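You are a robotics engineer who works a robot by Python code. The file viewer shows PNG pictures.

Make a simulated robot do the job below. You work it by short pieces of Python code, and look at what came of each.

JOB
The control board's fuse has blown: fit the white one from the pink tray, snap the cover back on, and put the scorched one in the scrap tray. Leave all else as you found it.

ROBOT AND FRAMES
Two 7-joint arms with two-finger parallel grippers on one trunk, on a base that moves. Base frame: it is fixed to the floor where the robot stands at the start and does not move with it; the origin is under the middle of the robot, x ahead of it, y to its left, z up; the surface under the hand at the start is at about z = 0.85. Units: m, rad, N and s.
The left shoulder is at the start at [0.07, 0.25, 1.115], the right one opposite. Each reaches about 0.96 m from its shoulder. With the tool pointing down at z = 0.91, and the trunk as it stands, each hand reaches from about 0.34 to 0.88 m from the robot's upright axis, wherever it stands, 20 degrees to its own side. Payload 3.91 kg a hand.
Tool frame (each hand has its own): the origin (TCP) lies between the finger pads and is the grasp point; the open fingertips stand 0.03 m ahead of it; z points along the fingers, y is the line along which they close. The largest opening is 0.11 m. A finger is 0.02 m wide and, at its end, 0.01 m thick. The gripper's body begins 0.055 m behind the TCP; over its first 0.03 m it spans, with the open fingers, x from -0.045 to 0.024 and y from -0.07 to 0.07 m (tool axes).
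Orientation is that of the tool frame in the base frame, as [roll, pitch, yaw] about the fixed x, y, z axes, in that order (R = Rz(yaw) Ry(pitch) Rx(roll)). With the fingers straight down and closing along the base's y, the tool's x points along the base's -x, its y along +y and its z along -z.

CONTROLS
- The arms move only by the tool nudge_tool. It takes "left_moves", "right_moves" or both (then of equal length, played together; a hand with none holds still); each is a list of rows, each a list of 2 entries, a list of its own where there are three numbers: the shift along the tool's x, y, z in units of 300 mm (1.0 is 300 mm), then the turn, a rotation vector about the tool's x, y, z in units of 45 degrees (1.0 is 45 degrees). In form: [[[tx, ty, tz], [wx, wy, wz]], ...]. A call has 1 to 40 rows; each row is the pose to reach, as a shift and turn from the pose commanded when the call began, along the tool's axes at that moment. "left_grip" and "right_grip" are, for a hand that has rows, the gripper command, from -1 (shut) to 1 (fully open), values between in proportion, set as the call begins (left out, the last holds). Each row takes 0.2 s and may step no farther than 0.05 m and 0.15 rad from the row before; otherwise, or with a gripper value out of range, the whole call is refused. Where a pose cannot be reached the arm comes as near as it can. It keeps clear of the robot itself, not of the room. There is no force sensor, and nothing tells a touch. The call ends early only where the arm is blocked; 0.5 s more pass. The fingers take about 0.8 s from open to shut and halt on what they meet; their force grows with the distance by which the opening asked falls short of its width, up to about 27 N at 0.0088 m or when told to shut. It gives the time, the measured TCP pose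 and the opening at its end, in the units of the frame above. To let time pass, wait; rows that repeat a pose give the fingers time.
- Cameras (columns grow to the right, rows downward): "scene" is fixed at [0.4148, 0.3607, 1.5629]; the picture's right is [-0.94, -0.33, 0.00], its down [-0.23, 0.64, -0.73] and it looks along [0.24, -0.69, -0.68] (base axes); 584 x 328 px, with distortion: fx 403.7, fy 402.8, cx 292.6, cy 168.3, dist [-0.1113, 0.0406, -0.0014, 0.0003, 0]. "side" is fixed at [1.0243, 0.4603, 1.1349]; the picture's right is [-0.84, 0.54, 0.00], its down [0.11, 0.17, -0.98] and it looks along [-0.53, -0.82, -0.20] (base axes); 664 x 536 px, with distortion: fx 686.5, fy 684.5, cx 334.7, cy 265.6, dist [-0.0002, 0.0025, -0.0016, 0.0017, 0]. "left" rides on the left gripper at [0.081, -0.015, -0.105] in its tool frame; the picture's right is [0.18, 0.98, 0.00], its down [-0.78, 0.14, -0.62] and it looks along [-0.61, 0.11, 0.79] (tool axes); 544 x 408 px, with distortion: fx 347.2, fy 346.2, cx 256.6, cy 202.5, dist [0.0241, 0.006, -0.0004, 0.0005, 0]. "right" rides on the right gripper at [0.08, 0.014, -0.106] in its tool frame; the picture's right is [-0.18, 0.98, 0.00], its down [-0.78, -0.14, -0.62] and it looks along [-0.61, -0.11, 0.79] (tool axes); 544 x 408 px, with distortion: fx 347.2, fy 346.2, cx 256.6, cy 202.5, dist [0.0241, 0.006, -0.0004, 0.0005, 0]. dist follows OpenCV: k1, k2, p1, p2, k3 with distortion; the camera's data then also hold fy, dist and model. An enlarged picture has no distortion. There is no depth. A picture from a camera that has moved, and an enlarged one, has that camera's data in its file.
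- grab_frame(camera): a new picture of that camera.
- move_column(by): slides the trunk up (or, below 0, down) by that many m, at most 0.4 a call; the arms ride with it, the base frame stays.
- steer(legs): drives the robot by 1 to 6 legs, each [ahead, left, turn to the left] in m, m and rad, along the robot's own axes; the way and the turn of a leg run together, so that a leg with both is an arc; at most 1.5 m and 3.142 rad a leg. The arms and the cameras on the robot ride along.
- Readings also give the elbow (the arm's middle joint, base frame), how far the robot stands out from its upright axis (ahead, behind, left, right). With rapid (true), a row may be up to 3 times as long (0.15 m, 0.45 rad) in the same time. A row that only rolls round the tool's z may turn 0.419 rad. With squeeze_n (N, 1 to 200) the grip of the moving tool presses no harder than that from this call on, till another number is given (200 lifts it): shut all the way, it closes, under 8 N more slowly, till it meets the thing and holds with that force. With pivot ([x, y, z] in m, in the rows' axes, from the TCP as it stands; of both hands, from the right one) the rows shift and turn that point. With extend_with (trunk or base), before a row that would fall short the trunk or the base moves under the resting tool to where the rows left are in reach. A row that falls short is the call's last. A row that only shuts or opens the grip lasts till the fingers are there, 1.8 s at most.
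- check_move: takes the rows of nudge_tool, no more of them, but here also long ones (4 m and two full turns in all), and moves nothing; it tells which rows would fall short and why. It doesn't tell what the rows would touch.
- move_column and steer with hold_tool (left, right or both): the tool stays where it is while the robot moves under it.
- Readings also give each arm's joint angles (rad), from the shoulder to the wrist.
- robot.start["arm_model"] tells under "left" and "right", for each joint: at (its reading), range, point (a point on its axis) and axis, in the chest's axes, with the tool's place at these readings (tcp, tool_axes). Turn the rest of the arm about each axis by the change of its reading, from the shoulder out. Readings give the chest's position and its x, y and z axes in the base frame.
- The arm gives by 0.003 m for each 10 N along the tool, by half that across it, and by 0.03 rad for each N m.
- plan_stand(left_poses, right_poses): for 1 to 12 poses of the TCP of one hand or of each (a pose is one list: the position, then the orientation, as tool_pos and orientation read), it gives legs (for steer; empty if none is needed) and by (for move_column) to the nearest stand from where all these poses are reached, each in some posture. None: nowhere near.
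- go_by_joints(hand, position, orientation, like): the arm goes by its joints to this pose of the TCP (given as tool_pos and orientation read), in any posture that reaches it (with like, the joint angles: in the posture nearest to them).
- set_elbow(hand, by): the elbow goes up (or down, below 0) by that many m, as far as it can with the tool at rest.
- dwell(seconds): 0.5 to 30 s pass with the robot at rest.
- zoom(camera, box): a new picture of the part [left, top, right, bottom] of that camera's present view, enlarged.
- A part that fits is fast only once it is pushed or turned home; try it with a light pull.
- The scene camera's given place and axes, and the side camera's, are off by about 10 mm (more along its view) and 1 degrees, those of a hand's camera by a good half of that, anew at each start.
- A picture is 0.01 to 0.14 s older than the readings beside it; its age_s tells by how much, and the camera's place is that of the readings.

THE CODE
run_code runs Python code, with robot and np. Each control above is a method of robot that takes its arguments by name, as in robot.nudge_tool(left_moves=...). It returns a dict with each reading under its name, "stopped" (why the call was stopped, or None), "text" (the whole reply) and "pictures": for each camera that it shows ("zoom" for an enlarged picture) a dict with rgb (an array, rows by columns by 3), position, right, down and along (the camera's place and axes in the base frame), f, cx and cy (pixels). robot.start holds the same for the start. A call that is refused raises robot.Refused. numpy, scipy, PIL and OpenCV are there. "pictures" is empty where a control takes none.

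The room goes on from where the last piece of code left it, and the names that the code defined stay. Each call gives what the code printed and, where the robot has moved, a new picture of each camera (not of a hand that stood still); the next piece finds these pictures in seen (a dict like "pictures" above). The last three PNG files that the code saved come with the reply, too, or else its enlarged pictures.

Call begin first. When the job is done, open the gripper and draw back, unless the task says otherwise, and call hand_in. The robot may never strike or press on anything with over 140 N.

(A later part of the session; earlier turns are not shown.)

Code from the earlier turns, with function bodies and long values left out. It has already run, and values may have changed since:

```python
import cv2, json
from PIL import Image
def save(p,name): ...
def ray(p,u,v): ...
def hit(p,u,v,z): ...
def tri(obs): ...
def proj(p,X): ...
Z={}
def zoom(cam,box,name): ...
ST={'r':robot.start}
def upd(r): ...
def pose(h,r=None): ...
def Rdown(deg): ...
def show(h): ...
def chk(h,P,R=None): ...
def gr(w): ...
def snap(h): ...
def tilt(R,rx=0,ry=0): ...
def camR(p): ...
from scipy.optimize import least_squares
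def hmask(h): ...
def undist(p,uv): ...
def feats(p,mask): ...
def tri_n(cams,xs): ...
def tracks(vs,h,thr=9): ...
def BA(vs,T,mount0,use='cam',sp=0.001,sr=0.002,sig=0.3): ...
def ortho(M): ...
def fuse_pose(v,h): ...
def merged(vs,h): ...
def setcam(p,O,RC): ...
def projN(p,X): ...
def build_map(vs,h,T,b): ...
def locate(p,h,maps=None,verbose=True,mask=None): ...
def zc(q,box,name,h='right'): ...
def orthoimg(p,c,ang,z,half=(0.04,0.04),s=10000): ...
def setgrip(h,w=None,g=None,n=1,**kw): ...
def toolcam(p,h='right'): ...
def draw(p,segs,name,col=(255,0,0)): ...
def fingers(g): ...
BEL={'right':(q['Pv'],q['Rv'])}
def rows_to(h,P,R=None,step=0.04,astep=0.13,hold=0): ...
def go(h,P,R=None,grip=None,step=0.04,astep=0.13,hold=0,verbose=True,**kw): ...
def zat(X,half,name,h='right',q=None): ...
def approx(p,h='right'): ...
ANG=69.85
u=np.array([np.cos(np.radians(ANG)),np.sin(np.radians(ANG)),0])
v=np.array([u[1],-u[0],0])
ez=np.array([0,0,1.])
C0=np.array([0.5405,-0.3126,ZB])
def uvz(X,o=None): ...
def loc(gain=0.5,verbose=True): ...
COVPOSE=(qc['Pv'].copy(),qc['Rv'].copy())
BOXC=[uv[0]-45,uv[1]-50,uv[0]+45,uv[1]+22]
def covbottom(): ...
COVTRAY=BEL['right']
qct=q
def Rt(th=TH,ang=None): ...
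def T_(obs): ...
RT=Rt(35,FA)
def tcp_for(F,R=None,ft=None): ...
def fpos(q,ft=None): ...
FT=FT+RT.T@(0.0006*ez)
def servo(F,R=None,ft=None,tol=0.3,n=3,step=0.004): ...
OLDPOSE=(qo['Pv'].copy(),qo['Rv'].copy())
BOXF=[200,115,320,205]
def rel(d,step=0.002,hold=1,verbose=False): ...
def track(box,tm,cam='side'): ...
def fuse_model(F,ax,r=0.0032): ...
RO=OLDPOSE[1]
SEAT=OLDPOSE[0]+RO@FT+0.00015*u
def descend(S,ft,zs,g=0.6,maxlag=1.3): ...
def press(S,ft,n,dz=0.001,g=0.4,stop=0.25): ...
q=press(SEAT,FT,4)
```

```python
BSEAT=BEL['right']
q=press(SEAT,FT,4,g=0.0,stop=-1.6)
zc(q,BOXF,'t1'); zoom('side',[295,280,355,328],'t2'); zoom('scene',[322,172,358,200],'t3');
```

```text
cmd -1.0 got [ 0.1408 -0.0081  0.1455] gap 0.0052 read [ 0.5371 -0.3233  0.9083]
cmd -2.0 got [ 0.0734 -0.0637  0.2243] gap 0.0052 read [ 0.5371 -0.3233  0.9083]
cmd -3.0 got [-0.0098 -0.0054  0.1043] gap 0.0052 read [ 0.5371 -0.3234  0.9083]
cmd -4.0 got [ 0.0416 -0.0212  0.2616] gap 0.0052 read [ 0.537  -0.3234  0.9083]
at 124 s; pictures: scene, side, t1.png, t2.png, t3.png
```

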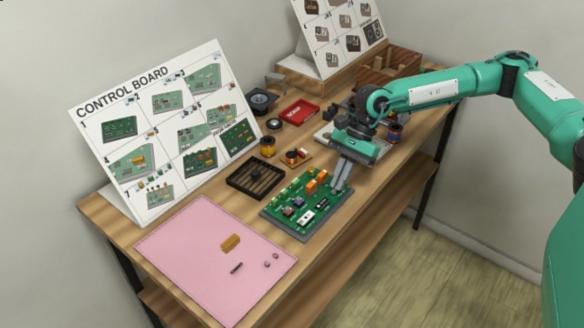

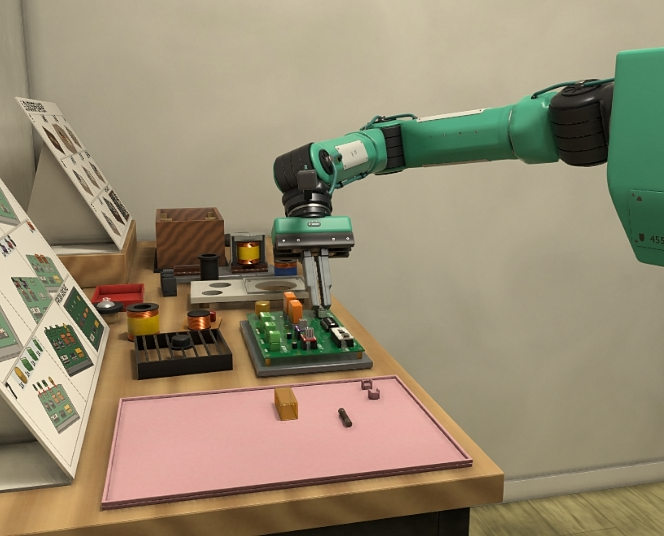

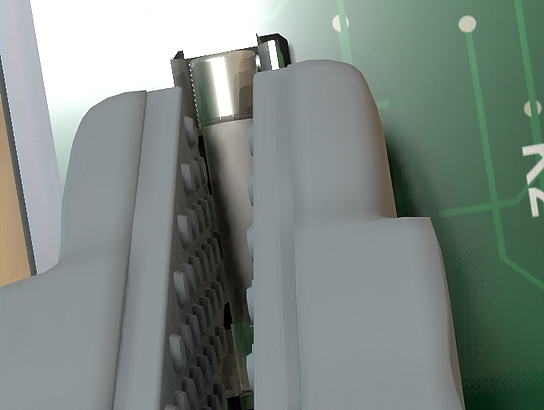

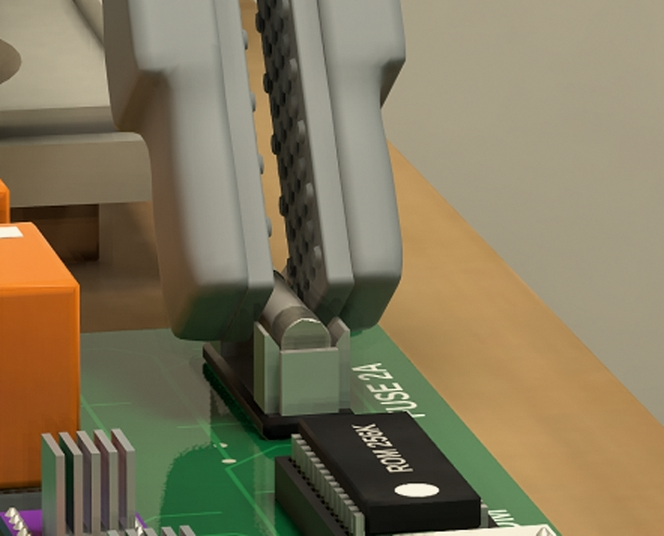

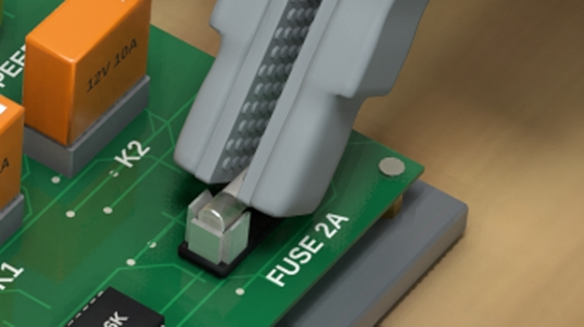

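```python
go('right',BSEAT[0]+0.0*ez,BSEAT[1],step=0.002,hold=1)
q=loc(gain=0,verbose=False); print(uvz(fpos(q),SEAT))
setgrip('right',g=-1,squeeze_n=1.2,n=3); robot.dwell(seconds=0.5)
a=zoom('side',[300,290,345,326],'t0')
for k in range(2):
    rel(0.001*ez); q=loc(gain=0,verbose=False); print(uvz(fpos(q),SEAT),ST['r']['right_finger_gap'])
b2_=zoom('side',[300,290,345,326],'t0')
Image.fromarray(np.hstack([a['rgb'],b2_['rgb']])).save('t1.png')
```

```text
right pos [ 0.5371 -0.3234  0.9083] x-dir 70.36 z [ 0.1983  0.5418 -0.8168] gap 0.0052 q [1.145, 1.299, -1.262, 1.95, -1.332, 1.016, -0.709] stopped None
[ 0.065  -0.0459  0.2436]
right pos [ 0.5371 -0.3235  0.9082] x-dir 70.24 z [ 0.1976  0.5455 -0.8145] gap 0.0059 q [1.143, 1.299, -1.262, 1.95, -1.326, 1.012, -0.712] stopped None
[-0.0318 -0.0498 -0.1269] 0.006
[ 0.0461 -0.0097  0.0369] 0.006
at 127 s; pictures: scene, side, t0.png, t1.png
```

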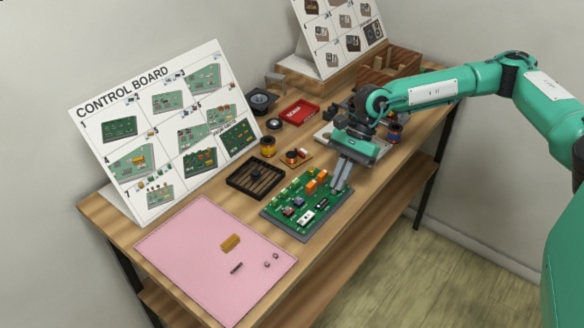

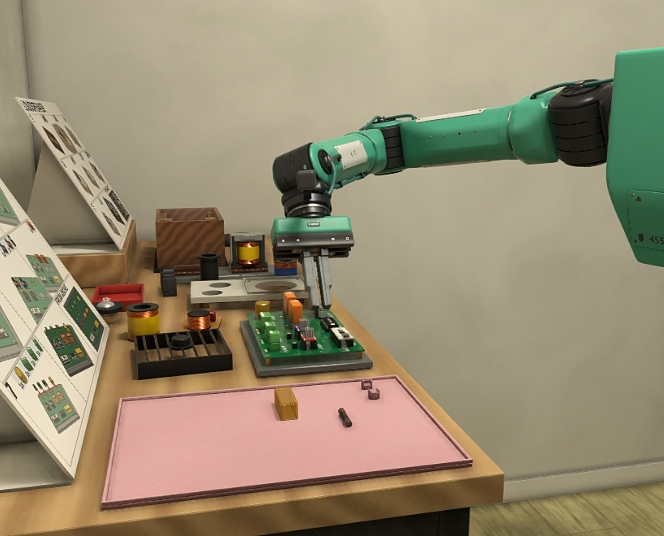

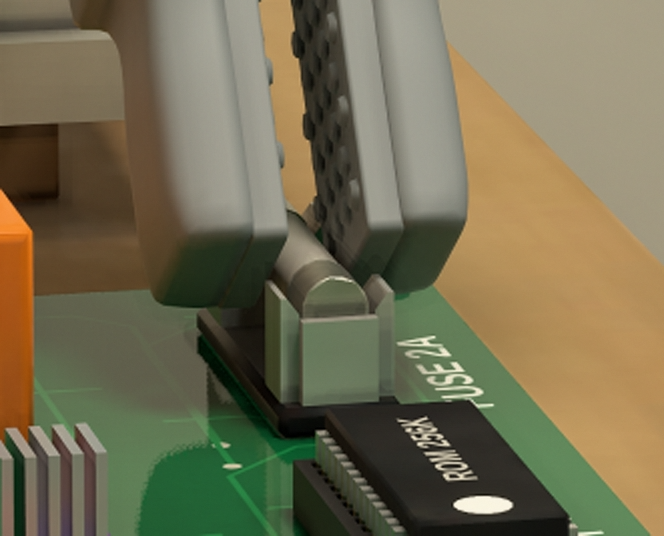

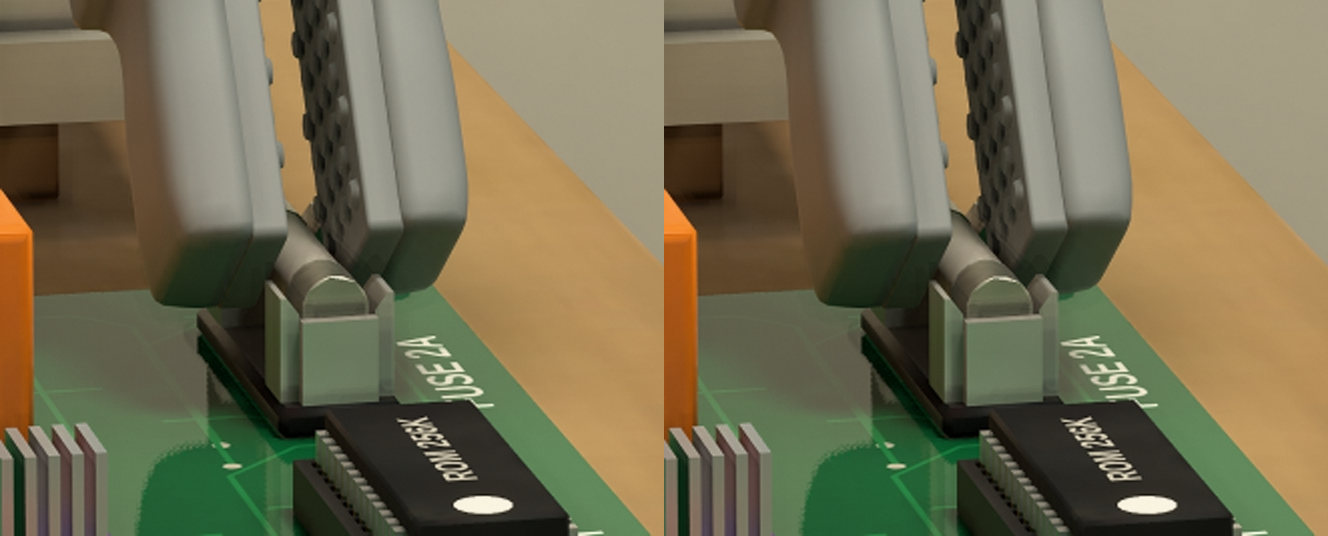

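```python
for k in range(3):
    rel(0.001*ez); q=loc(gain=0,verbose=False); e=uvz(fpos(q),SEAT); print(e,ST['r']['right_finger_gap'])
    if e[2]>1.0: break
b2_=zoom('side',[300,290,345,326],'t0')
Image.fromarray(np.hstack([a['rgb'],b2_['rgb']])).save('t1.png')
```

```text
[0.1062 0.0228 1.1096] 0.0061
at 128 s; pictures: scene, side, t0.png, t1.png
```

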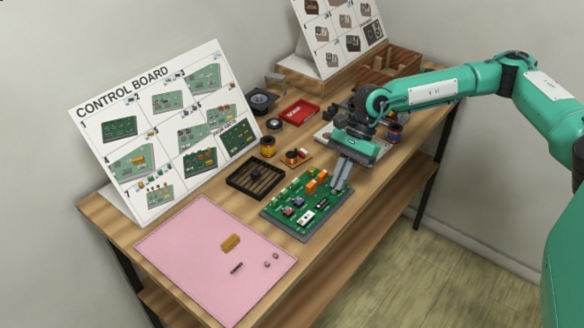

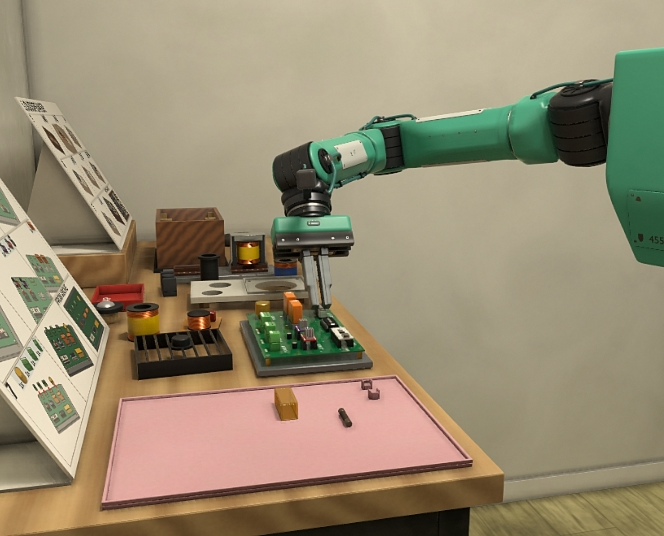

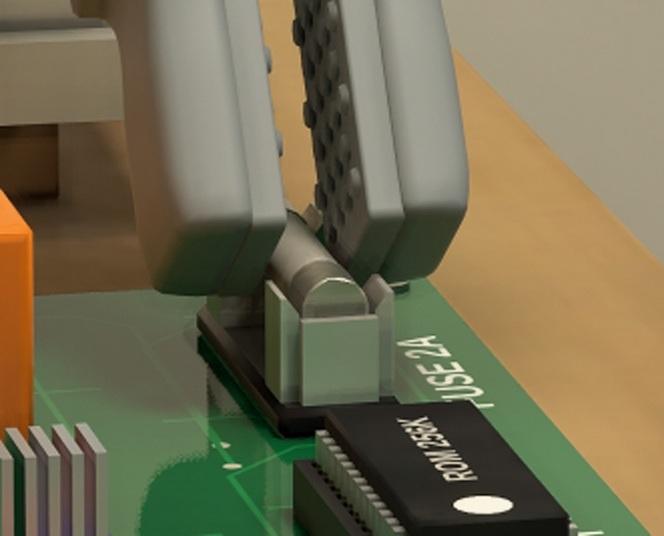

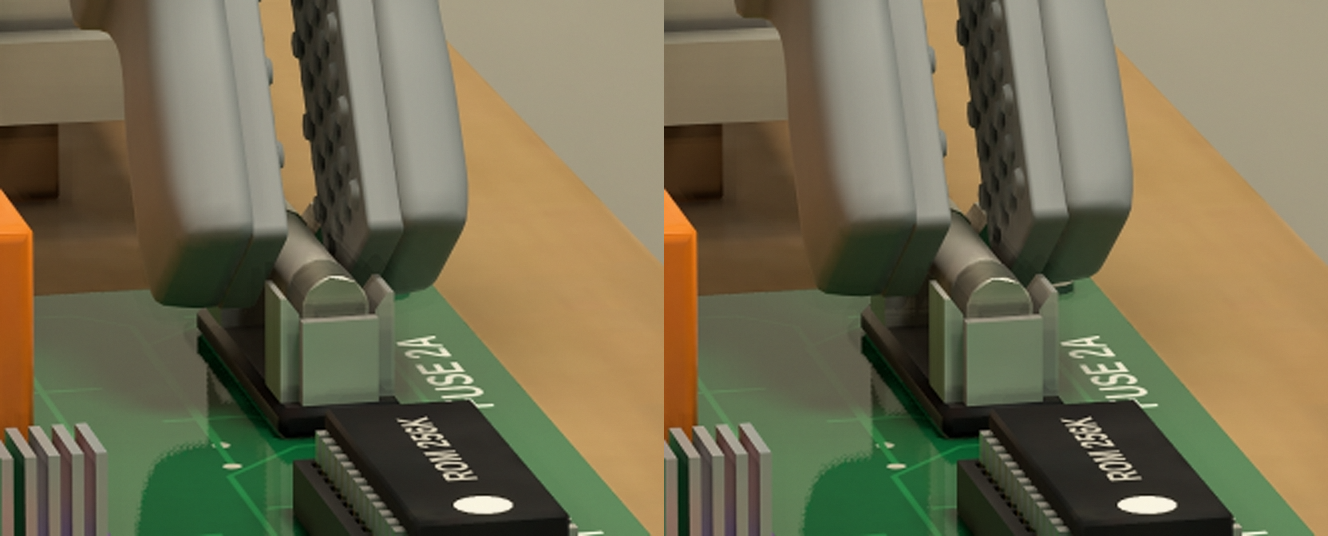

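```python
setgrip('right',0.018,squeeze_n=20); robot.dwell(seconds=0.5)
rel(0.02*ez,step=0.005); rel(0.05*ez,step=0.025)
q=loc(gain=0.7)
go('right',C0+ez*0.10,Rdown(ANG),grip=gr(0.06))
go('right',C0+ez*0.07,Rdown(ANG),hold=2)
q=loc(gain=0.5); p=zat(C0+ez*0.008,42,'n1',q=q); s=zoom('side',[300,290,345,326],'n2')
Image.fromarray(np.hstack([Z['h_side_old']['rgb'],s['rgb']])).save('n2.png')
```

```text
right pos [ 0.5373 -0.3238  0.9103] x-dir 70.07 z [ 0.1951  0.543  -0.8168] gap 0.0184 q [1.148, 1.299, -1.258, 1.948, -1.325, 1.025, -0.707] stopped None
tool uvz [-11.6437  -0.5965 109.027 ] ydir 70.11 z-axis u,v (deg) [35.2475 -0.3069]
right pos [ 0.5414 -0.3112  0.9725] x-dir 69.90 z [ 0.0071 -0.0026 -1.    ] gap 0.0599 q [1.48, 1.037, -1.37, 1.932, -1.583, 1.698, -0.33] stopped None
right pos [ 0.5407 -0.3118  0.942 ] x-dir 69.90 z [ 0.0071 -0.0026 -1.    ] gap 0.0599 q [1.429, 1.038, -1.391, 1.937, -1.628, 1.648, -0.332] stopped None
tool uvz [ 0.7582  0.3234 68.4449] ydir 69.90 z-axis u,v (deg) [-0.1343  0.499 ]
at 135 s; pictures: scene, right, side, n1.png, n2.png
```

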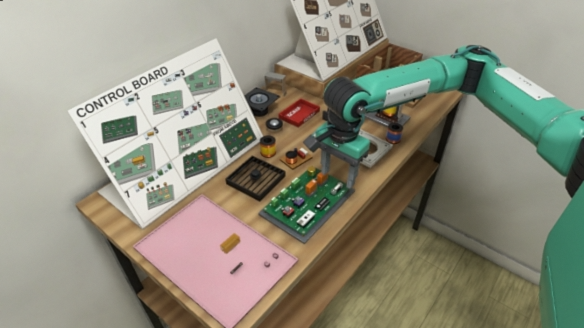

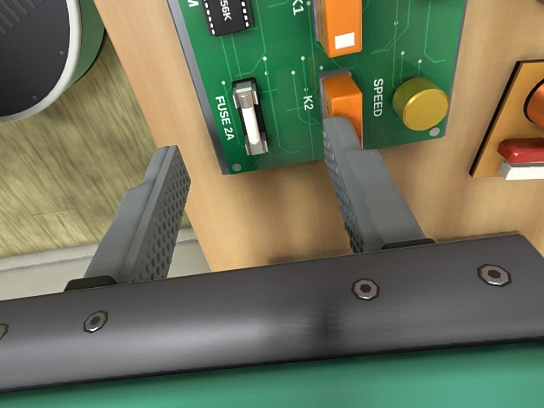

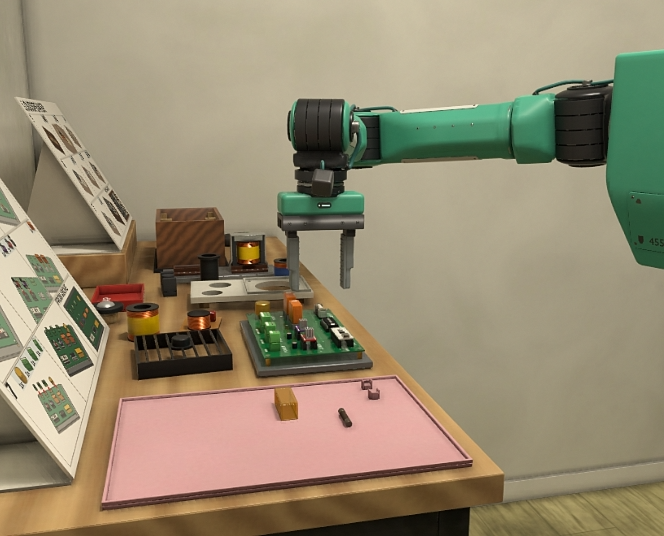

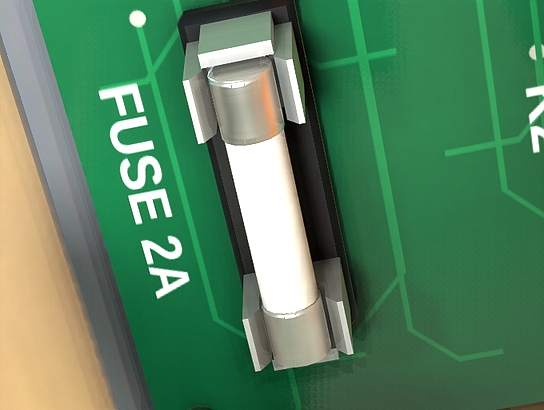

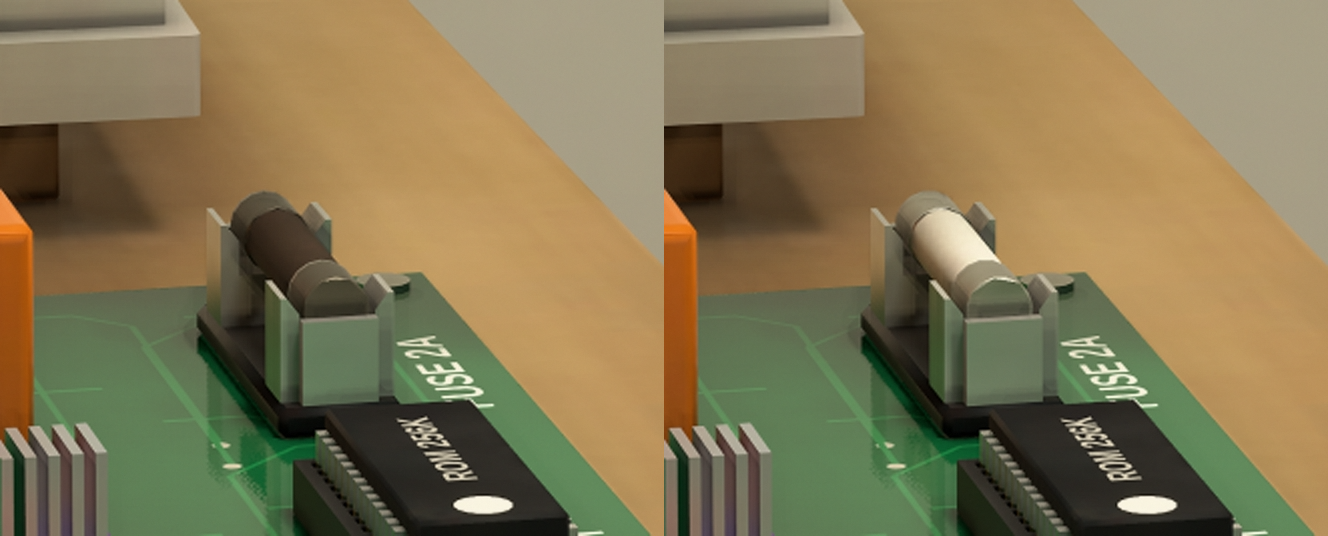

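```python
go('right',C0+ez*0.11,Rdown(ANG),grip=gr(0.032))
CT=qct['Pv'].copy(); print(CT, COVTRAY[0])
go('right',[CT[0],CT[1],0.98],Rdown(ANG))
go('right',CT+0.022*ez,Rdown(ANG),step=0.025,hold=1)
q=loc(gain=0.5); p=zc(q,[190,85,340,225],'t1')
def cover_model(c,ang=ANG,h=0.0172):
    uu=np.array([np.cos(np.radians(ang)),np.sin(np.radians(ang)),0]); vv=np.array([uu[1],-uu[0],0])
    cs=[c+a*0.0215*uu+b_*0.0085*vv for a,b_ in [(1,1),(1,-1),(-1,-1),(-1,1),(1,1)]]
    return [cs[:2],[x+h*ez for x in cs]]+[[x,x+h*ez] for x in cs[:2]]
Image.fromarray(np.hstack([draw(p,cover_model(CT-0.0358*ez),None),draw(Z['cov_ref'],cover_model(C0),None)])).save('t1.png')
```

```text
right pos [ 0.5414 -0.3134  0.9815] x-dir 69.84 z [ 0.0038  0.0029 -1.    ] gap 0.0319 q [1.499, 1.038, -1.374, 1.929, -1.56, 1.703, -0.333] stopped None
[ 0.7179 -0.0937  0.8908] [ 0.7178 -0.0937  0.8892]
right pos [ 0.7194 -0.0919  0.9806] x-dir 69.84 z [ 0.0038  0.0029 -1.    ] gap 0.0325 q [1.548, 0.318, -1.415, 1.173, -1.651, 1.693, -0.372] stopped None
right pos [ 0.7195 -0.0937  0.9144] x-dir 69.84 z [ 0.0035  0.0019 -1.    ] gap 0.0325 q [1.464, 0.321, -1.452, 1.176, -1.7, 1.604, -0.374] stopped None
too few 0
tool uvz [267.1736  91.7972  41.2311] ydir 69.82 z-axis u,v (deg) [0.1044 0.0984]
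at 139 s; pictures: scene, right, side, t1.png
```

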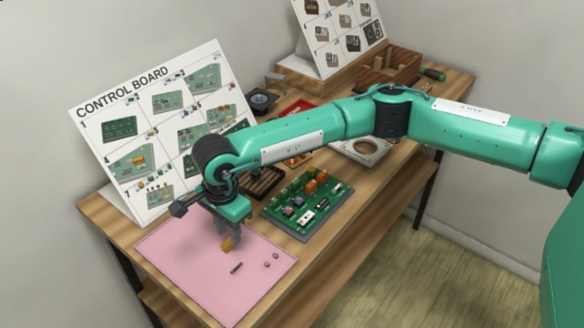

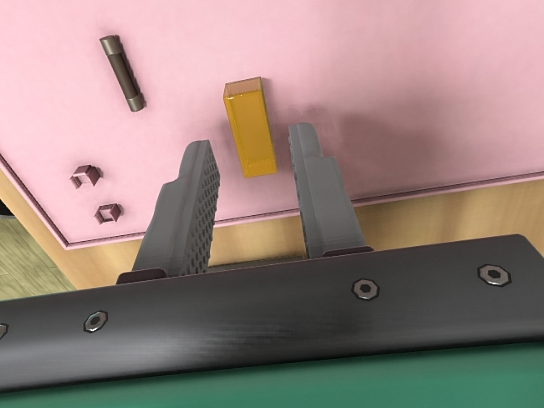

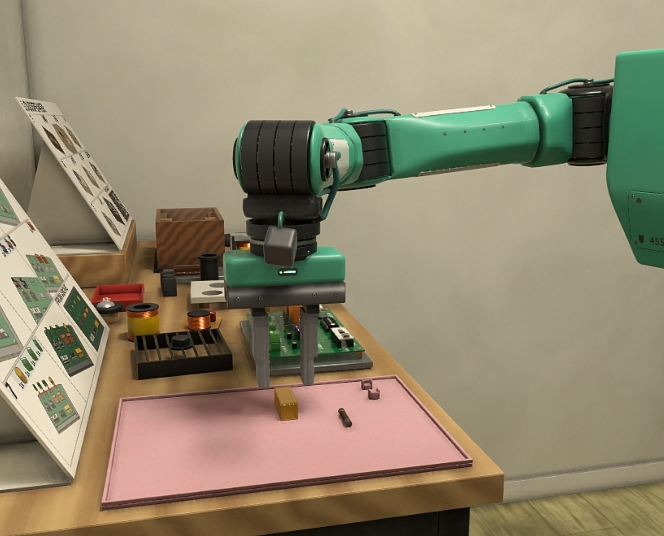

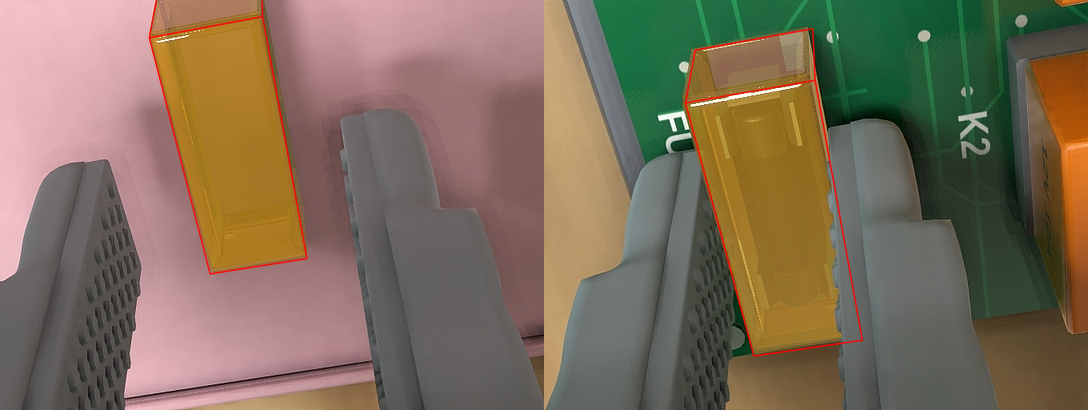

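```python
d=CT-q['Pv']; print(uvz(d,np.zeros(3)))
rel(d,step=0.006)
q=loc(gain=0); p=zc(q,[190,85,340,225],'t1'); s=zoom('side',BOXC,'t2')
Image.fromarray(np.hstack([p['rgb'],Z['cov_ref']['rgb']])).save('t1.png')
```

```text
[ -0.5346  -0.6243 -23.3347]
too few 0
tool uvz [266.1588  91.4414  17.7116] ydir 69.87 z-axis u,v (deg) [0.1252 0.0597]
at 141 s; pictures: scene, right, side, t2.png, t1.png
```

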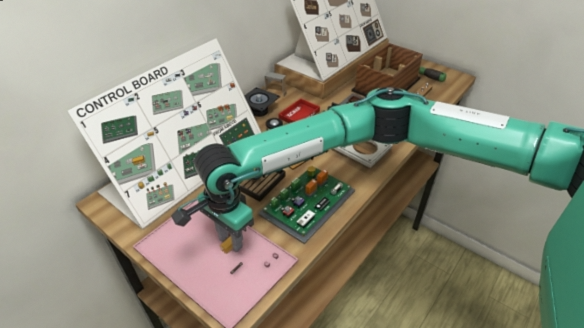

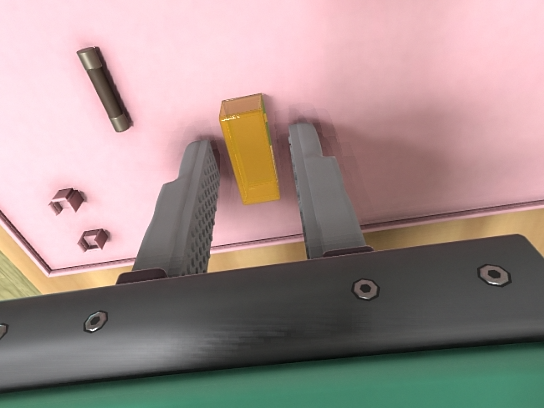

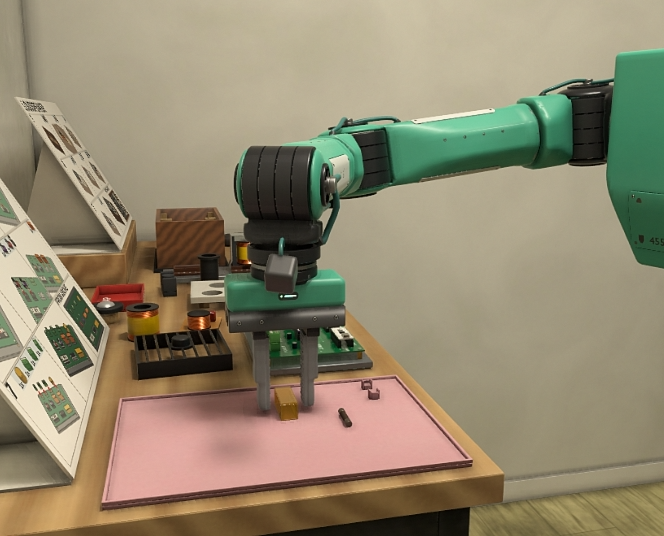

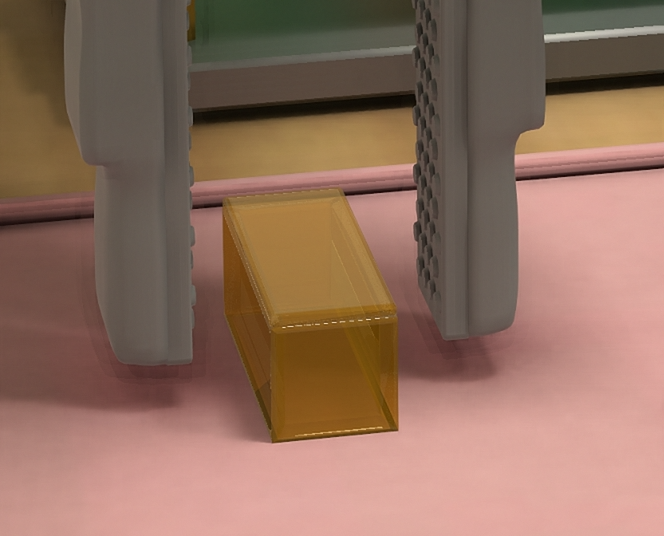

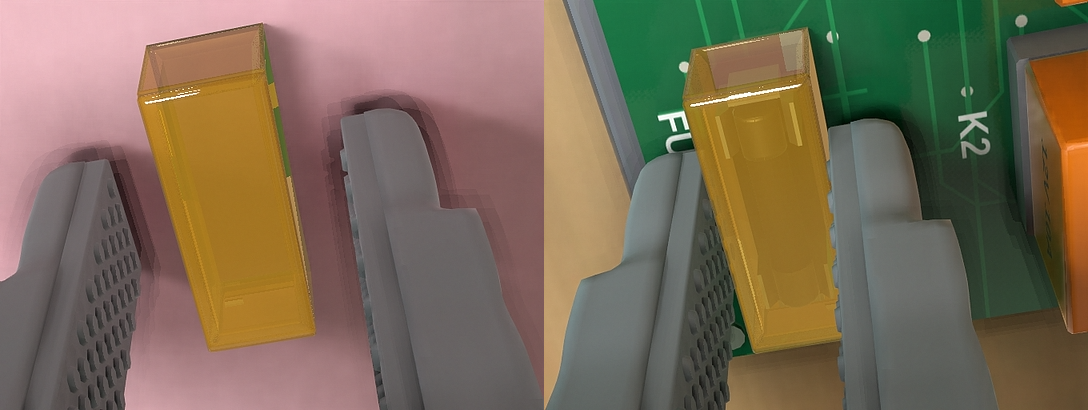

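```python
setgrip('right',g=-1,squeeze_n=22); robot.dwell(seconds=0.5)
rel(0.015*ez,step=0.004)
q=loc(gain=0,verbose=False); p=zc(q,[190,85,340,225],'cov_held')
go('right',[CT[0],CT[1],0.985],Rdown(ANG))
go('right',C0+0.11*ez,Rdown(ANG))
go('right',C0+0.068*ez,Rdown(ANG),step=0.02,hold=1)
q=loc(gain=0.7); p2=zc(q,[190,85,340,225],'t2')
A_=cv2.resize(p['rgb'][10:370,120:330],None,fx=2.5,fy=2.5,interpolation=cv2.INTER_CUBIC); B_=cv2.resize(Z['cov_ref']['rgb'][10:370,120:330],None,fx=2.5,fy=2.5,interpolation=cv2.INTER_CUBIC)
Image.fromarray(np.hstack([A_,B_])).save('t1.png')
```

```text
right pos [ 0.7183 -0.0941  0.8909] x-dir 69.79 z [-0.0018 -0.0004 -1.    ] gap 0.016 q [1.436, 0.319, -1.466, 1.168, -1.716, 1.576, -0.377] stopped None
too few 0
right pos [ 0.7177 -0.0938  0.9849] x-dir 69.90 z [-0.0001 -0.0021 -1.    ] gap 0.016 q [1.555, 0.321, -1.415, 1.175, -1.646, 1.702, -0.372] stopped None
right pos [ 0.5385 -0.3131  0.9801] x-dir 69.90 z [-0.0031 -0.001  -1.    ] gap 0.016 q [1.503, 1.04, -1.368, 1.93, -1.553, 1.716, -0.33] stopped None
right pos [ 0.5401 -0.3127  0.9403] x-dir 69.90 z [-0.0012 -0.0017 -1.    ] gap 0.016 q [1.435, 1.042, -1.395, 1.934, -1.616, 1.648, -0.335] stopped None
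tool uvz [-0.8802 -0.5133 67.3569] ydir 69.85 z-axis u,v (deg) [-0.1237 -0.0988]
at 149 s; pictures: scene, right, side, cov_held.png, t2.png, t1.png
```

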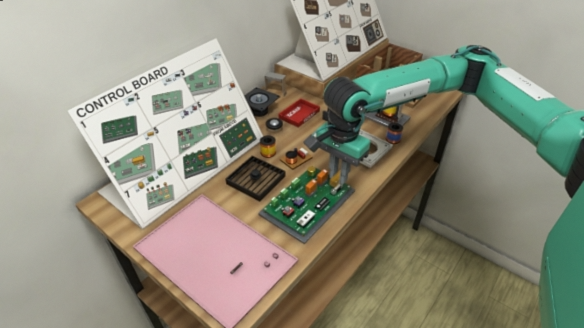

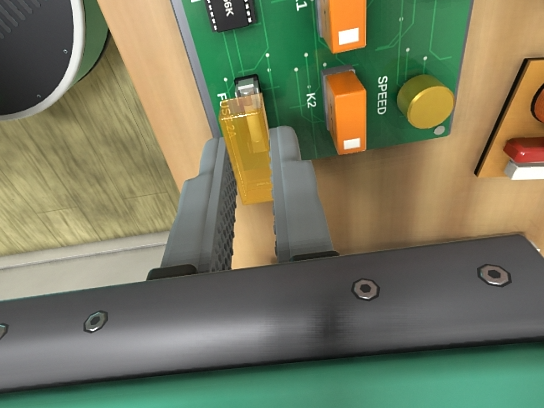

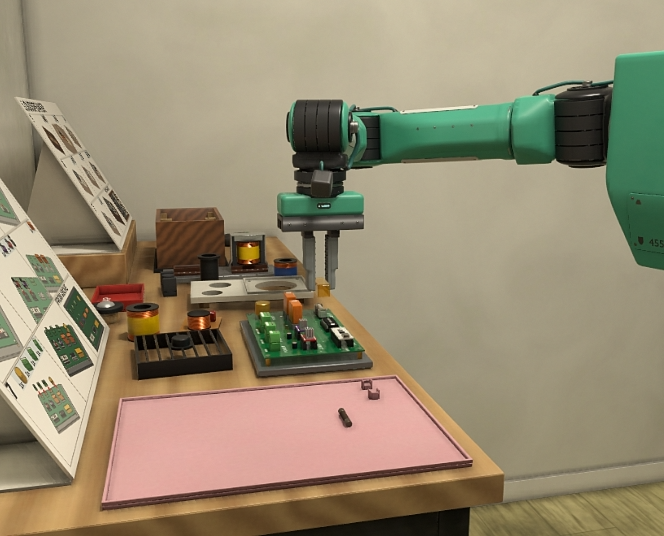

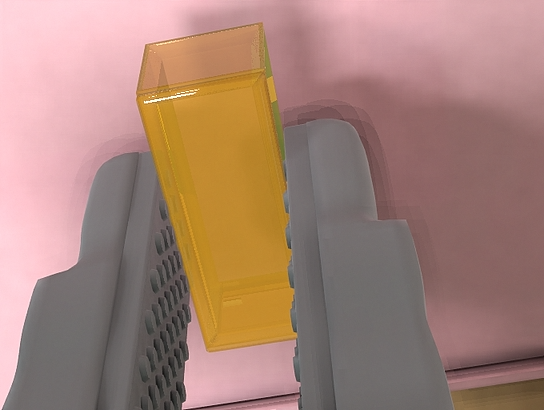

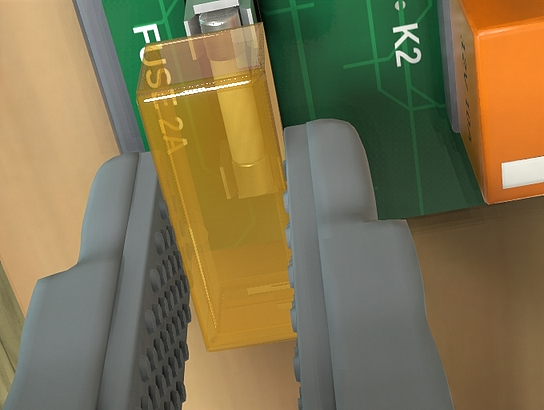

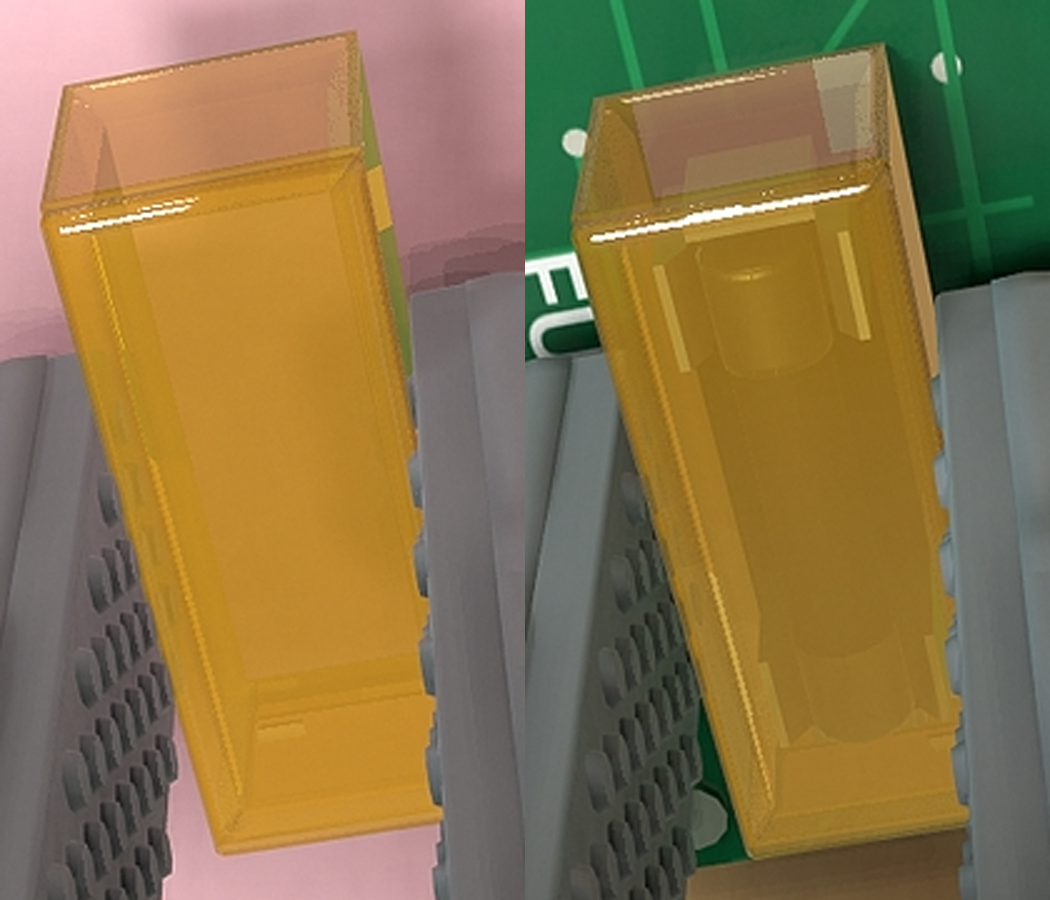

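```python
pc=toolcam(Z['cov_held'])
Pc,Rc=COVPOSE
cm=[C0+a_*0.0215*u+b_*0.0085*v+h*ez for a_,b_,h in [(1,-1,0),(1,1,0),(1,-1,0.0172),(1,1,0.0172),(-1,-1,0.0172)]]
ct=(np.array(cm)-Pc)@Rc
dpx=(np.array([(65,86),(357,31),(41,211),(362,148),(219,855)])-np.array([(70,98),(360,43),(45,222),(364,159),(222,859)]))/2.5
s=least_squares(lambda t:(projN(pc,ct+t)-projN(pc,ct)-dpx).ravel(),np.zeros(3),x_scale=1e-3); print(s.x*1000,s.fun)
CFT=Rc.T@(C0-Pc)+s.x; print(CFT)
RC_=Rdown(70.0)
go('right',tcp_for(C0+0.02*ez,RC_,CFT),RC_,step=0.005,hold=1)
q=servo(C0+0.018*ez,RC_,CFT,n=3,tol=0.35)
zc(q,[190,85,340,225],'t1'); zoom('side',[290,280,360,335],'t2');
```

```text
[ 0.985   0.0433 -0.779 ] [ 0.2025  0.3469  0.3892  0.1031 -0.4739 -0.0183 -0.0731 -0.3008  0.0086
 -0.1029]
[0.0009 0.0001 0.035 ]
right pos [ 0.5408 -0.3133  0.9274] x-dir 69.90 z [-0.0012 -0.0017 -1.    ] gap 0.016 q [1.415, 1.042, -1.403, 1.93, -1.635, 1.628, -0.34] stopped None
  err uvz [-0.2547  0.9597  2.5746] rot [-0.082   0.0656 -0.1187]
  err uvz [0.1208 0.4381 0.1842] rot [-0.1008  0.2034 -0.1708]
  err uvz [ 0.1318 -1.0053  0.3223] rot [-0.0852  0.1926 -0.1342]
  err uvz [-0.373   0.6187 -0.7134] rot [-0.0968  0.2274 -0.2047]
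at 151 s; pictures: scene, right, side, t1.png, t2.png
```

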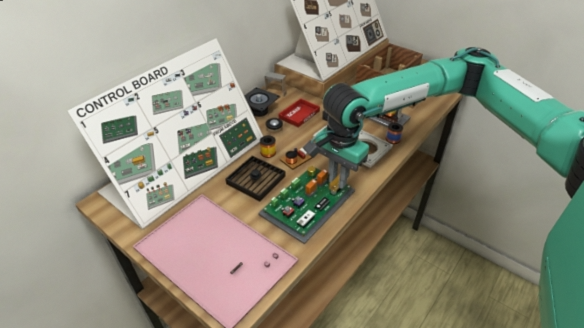

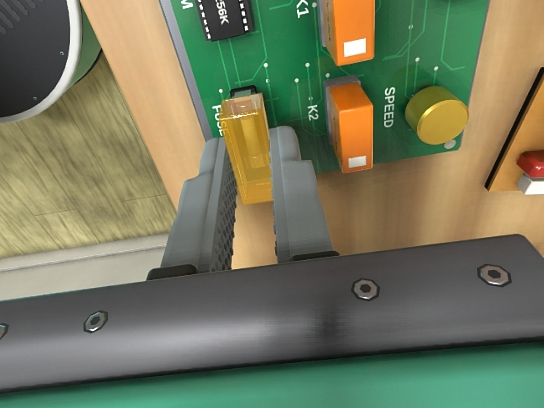

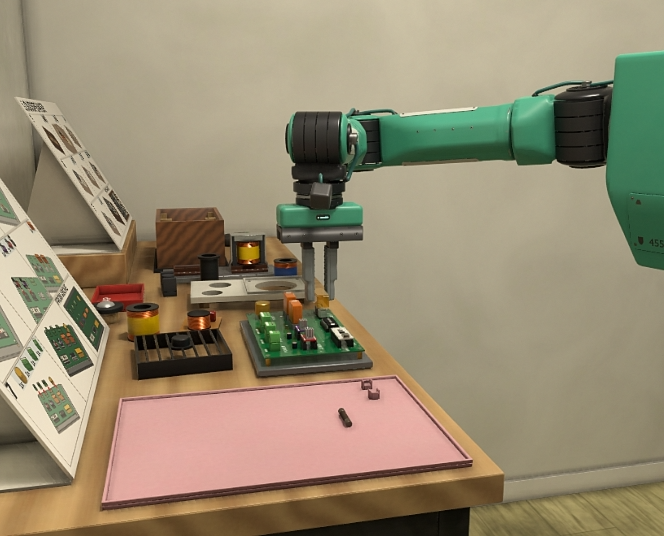

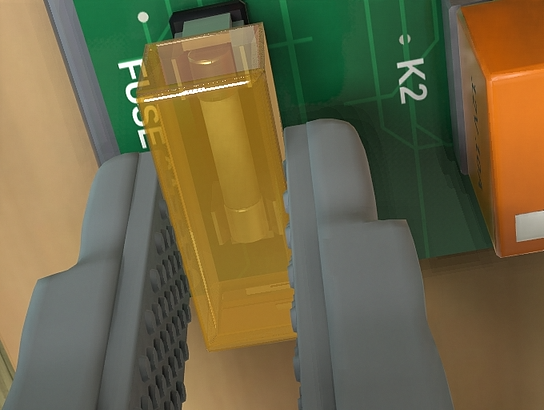

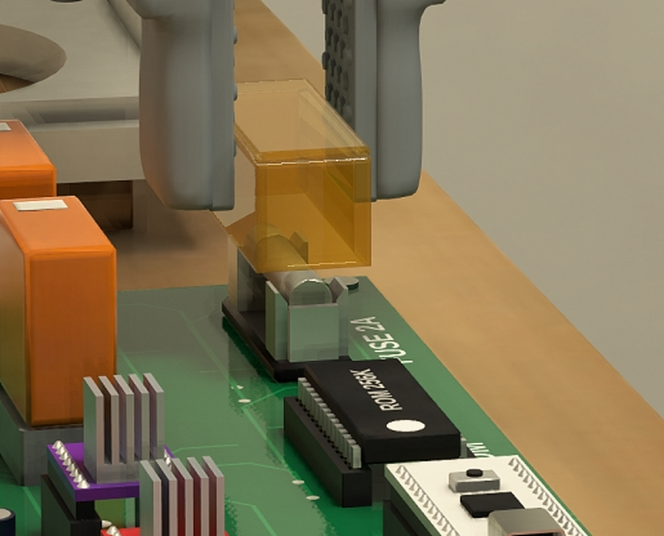

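```python
q=descend(C0,CFT,[14.5,12,9.5,7,5,3.5,2.2,1.0,0.0],g=0.45,maxlag=1.5)
zc(q,[190,85,340,225],'t1'); zoom('side',[290,280,360,335],'t2');
```

```text
want 14.5 got [ 0.0197 -0.1459 15.0215] gap 0.016
want 12.0 got [-0.0699  0.7513 11.9756] gap 0.016
want 9.5 got [0.666  0.0383 9.7116] gap 0.016
want 7.0 got [-0.235  -0.6425  7.4454] gap 0.016
want 5.0 got [-0.5471 -0.3378  6.044 ] gap 0.016
want 3.5 got [0.2488 0.2527 3.589 ] gap 0.016
want 2.2 got [-0.4402  0.5241  2.3974] gap 0.016
want 1.0 got [-0.084   0.1014  1.5325] gap 0.016
want 0.0 got [-0.1841 -0.0821  0.1808] gap 0.016
at 157 s; pictures: scene, right, side, t1.png, t2.png
```

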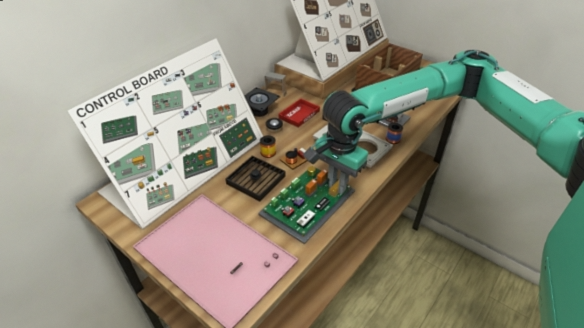

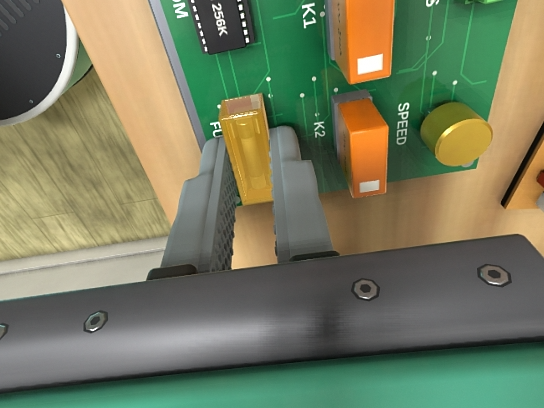

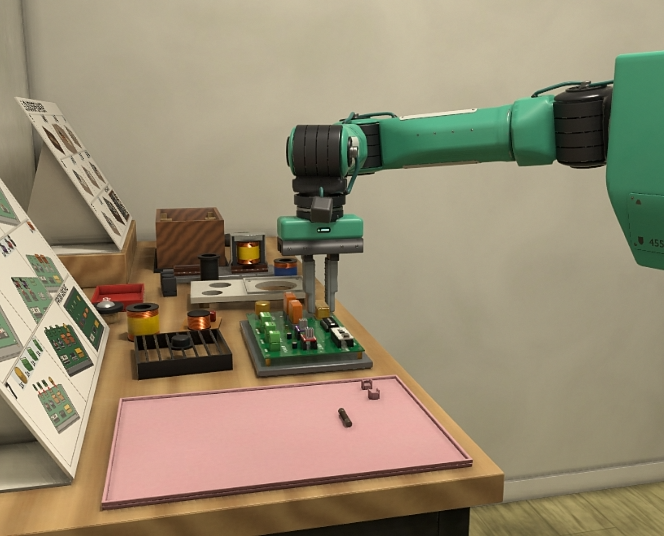

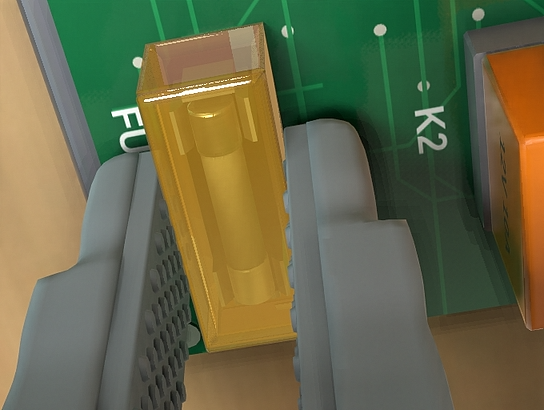

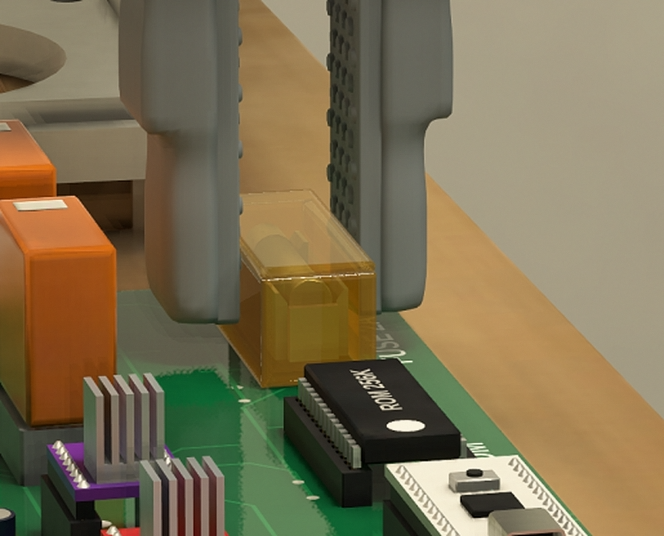

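```python
BS=BEL['right']
q=press(C0,CFT,5,g=0.0,stop=-1.6)
go('right',BS[0],BS[1],step=0.002,hold=1)
setgrip('right',g=-1,squeeze_n=1.2,n=3); robot.dwell(seconds=0.5)
a=zoom('side',[300,290,345,326],'t0')
for k in range(5):
    rel(0.001*ez); q=loc(gain=0,verbose=False); e=uvz(fpos(q,CFT),C0); print(e,ST['r']['right_finger_gap'])
    if e[2]>1.0: break
b2_=zoom('side',[300,290,345,326],'t0')
Image.fromarray(np.hstack([a['rgb'],b2_['rgb']])).save('t1.png')
```

```text
cmd -1.0 got [-0.1696 -0.0938 -0.1722] gap 0.016 read [ 0.5392 -0.3136  0.9085]
cmd -2.0 got [-0.2217  0.0256 -0.2009] gap 0.016 read [ 0.5393 -0.3136  0.9085]
cmd -3.0 got [-0.217   0.0501 -0.1069] gap 0.016 read [ 0.5393 -0.3136  0.9085]
cmd -4.0 got [-0.2389  0.036  -0.228 ] gap 0.016 read [ 0.5393 -0.3136  0.9085]
cmd -5.0 got [-0.2181  0.0371 -0.2356] gap 0.016 read [ 0.5393 -0.3136  0.9085]
right pos [ 0.5393 -0.3136  0.9085] x-dir 69.73 z [-0.0012 -0.0017 -1.    ] gap 0.016 q [1.389, 1.042, -1.431, 1.93, -1.665, 1.585, -0.339] stopped None
right pos [ 0.5393 -0.3136  0.9085] x-dir 69.73 z [-0.0012 -0.0017 -1.    ] gap 0.0167 q [1.389, 1.044, -1.431, 1.932, -1.667, 1.585, -0.337] stopped None
[-0.2345  0.0229 -0.106 ] 0.0167
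[ 0.5622 -0.3171  2.4946] 0.0167
at 163 s; pictures: scene, side, t0.png, t1.png
```

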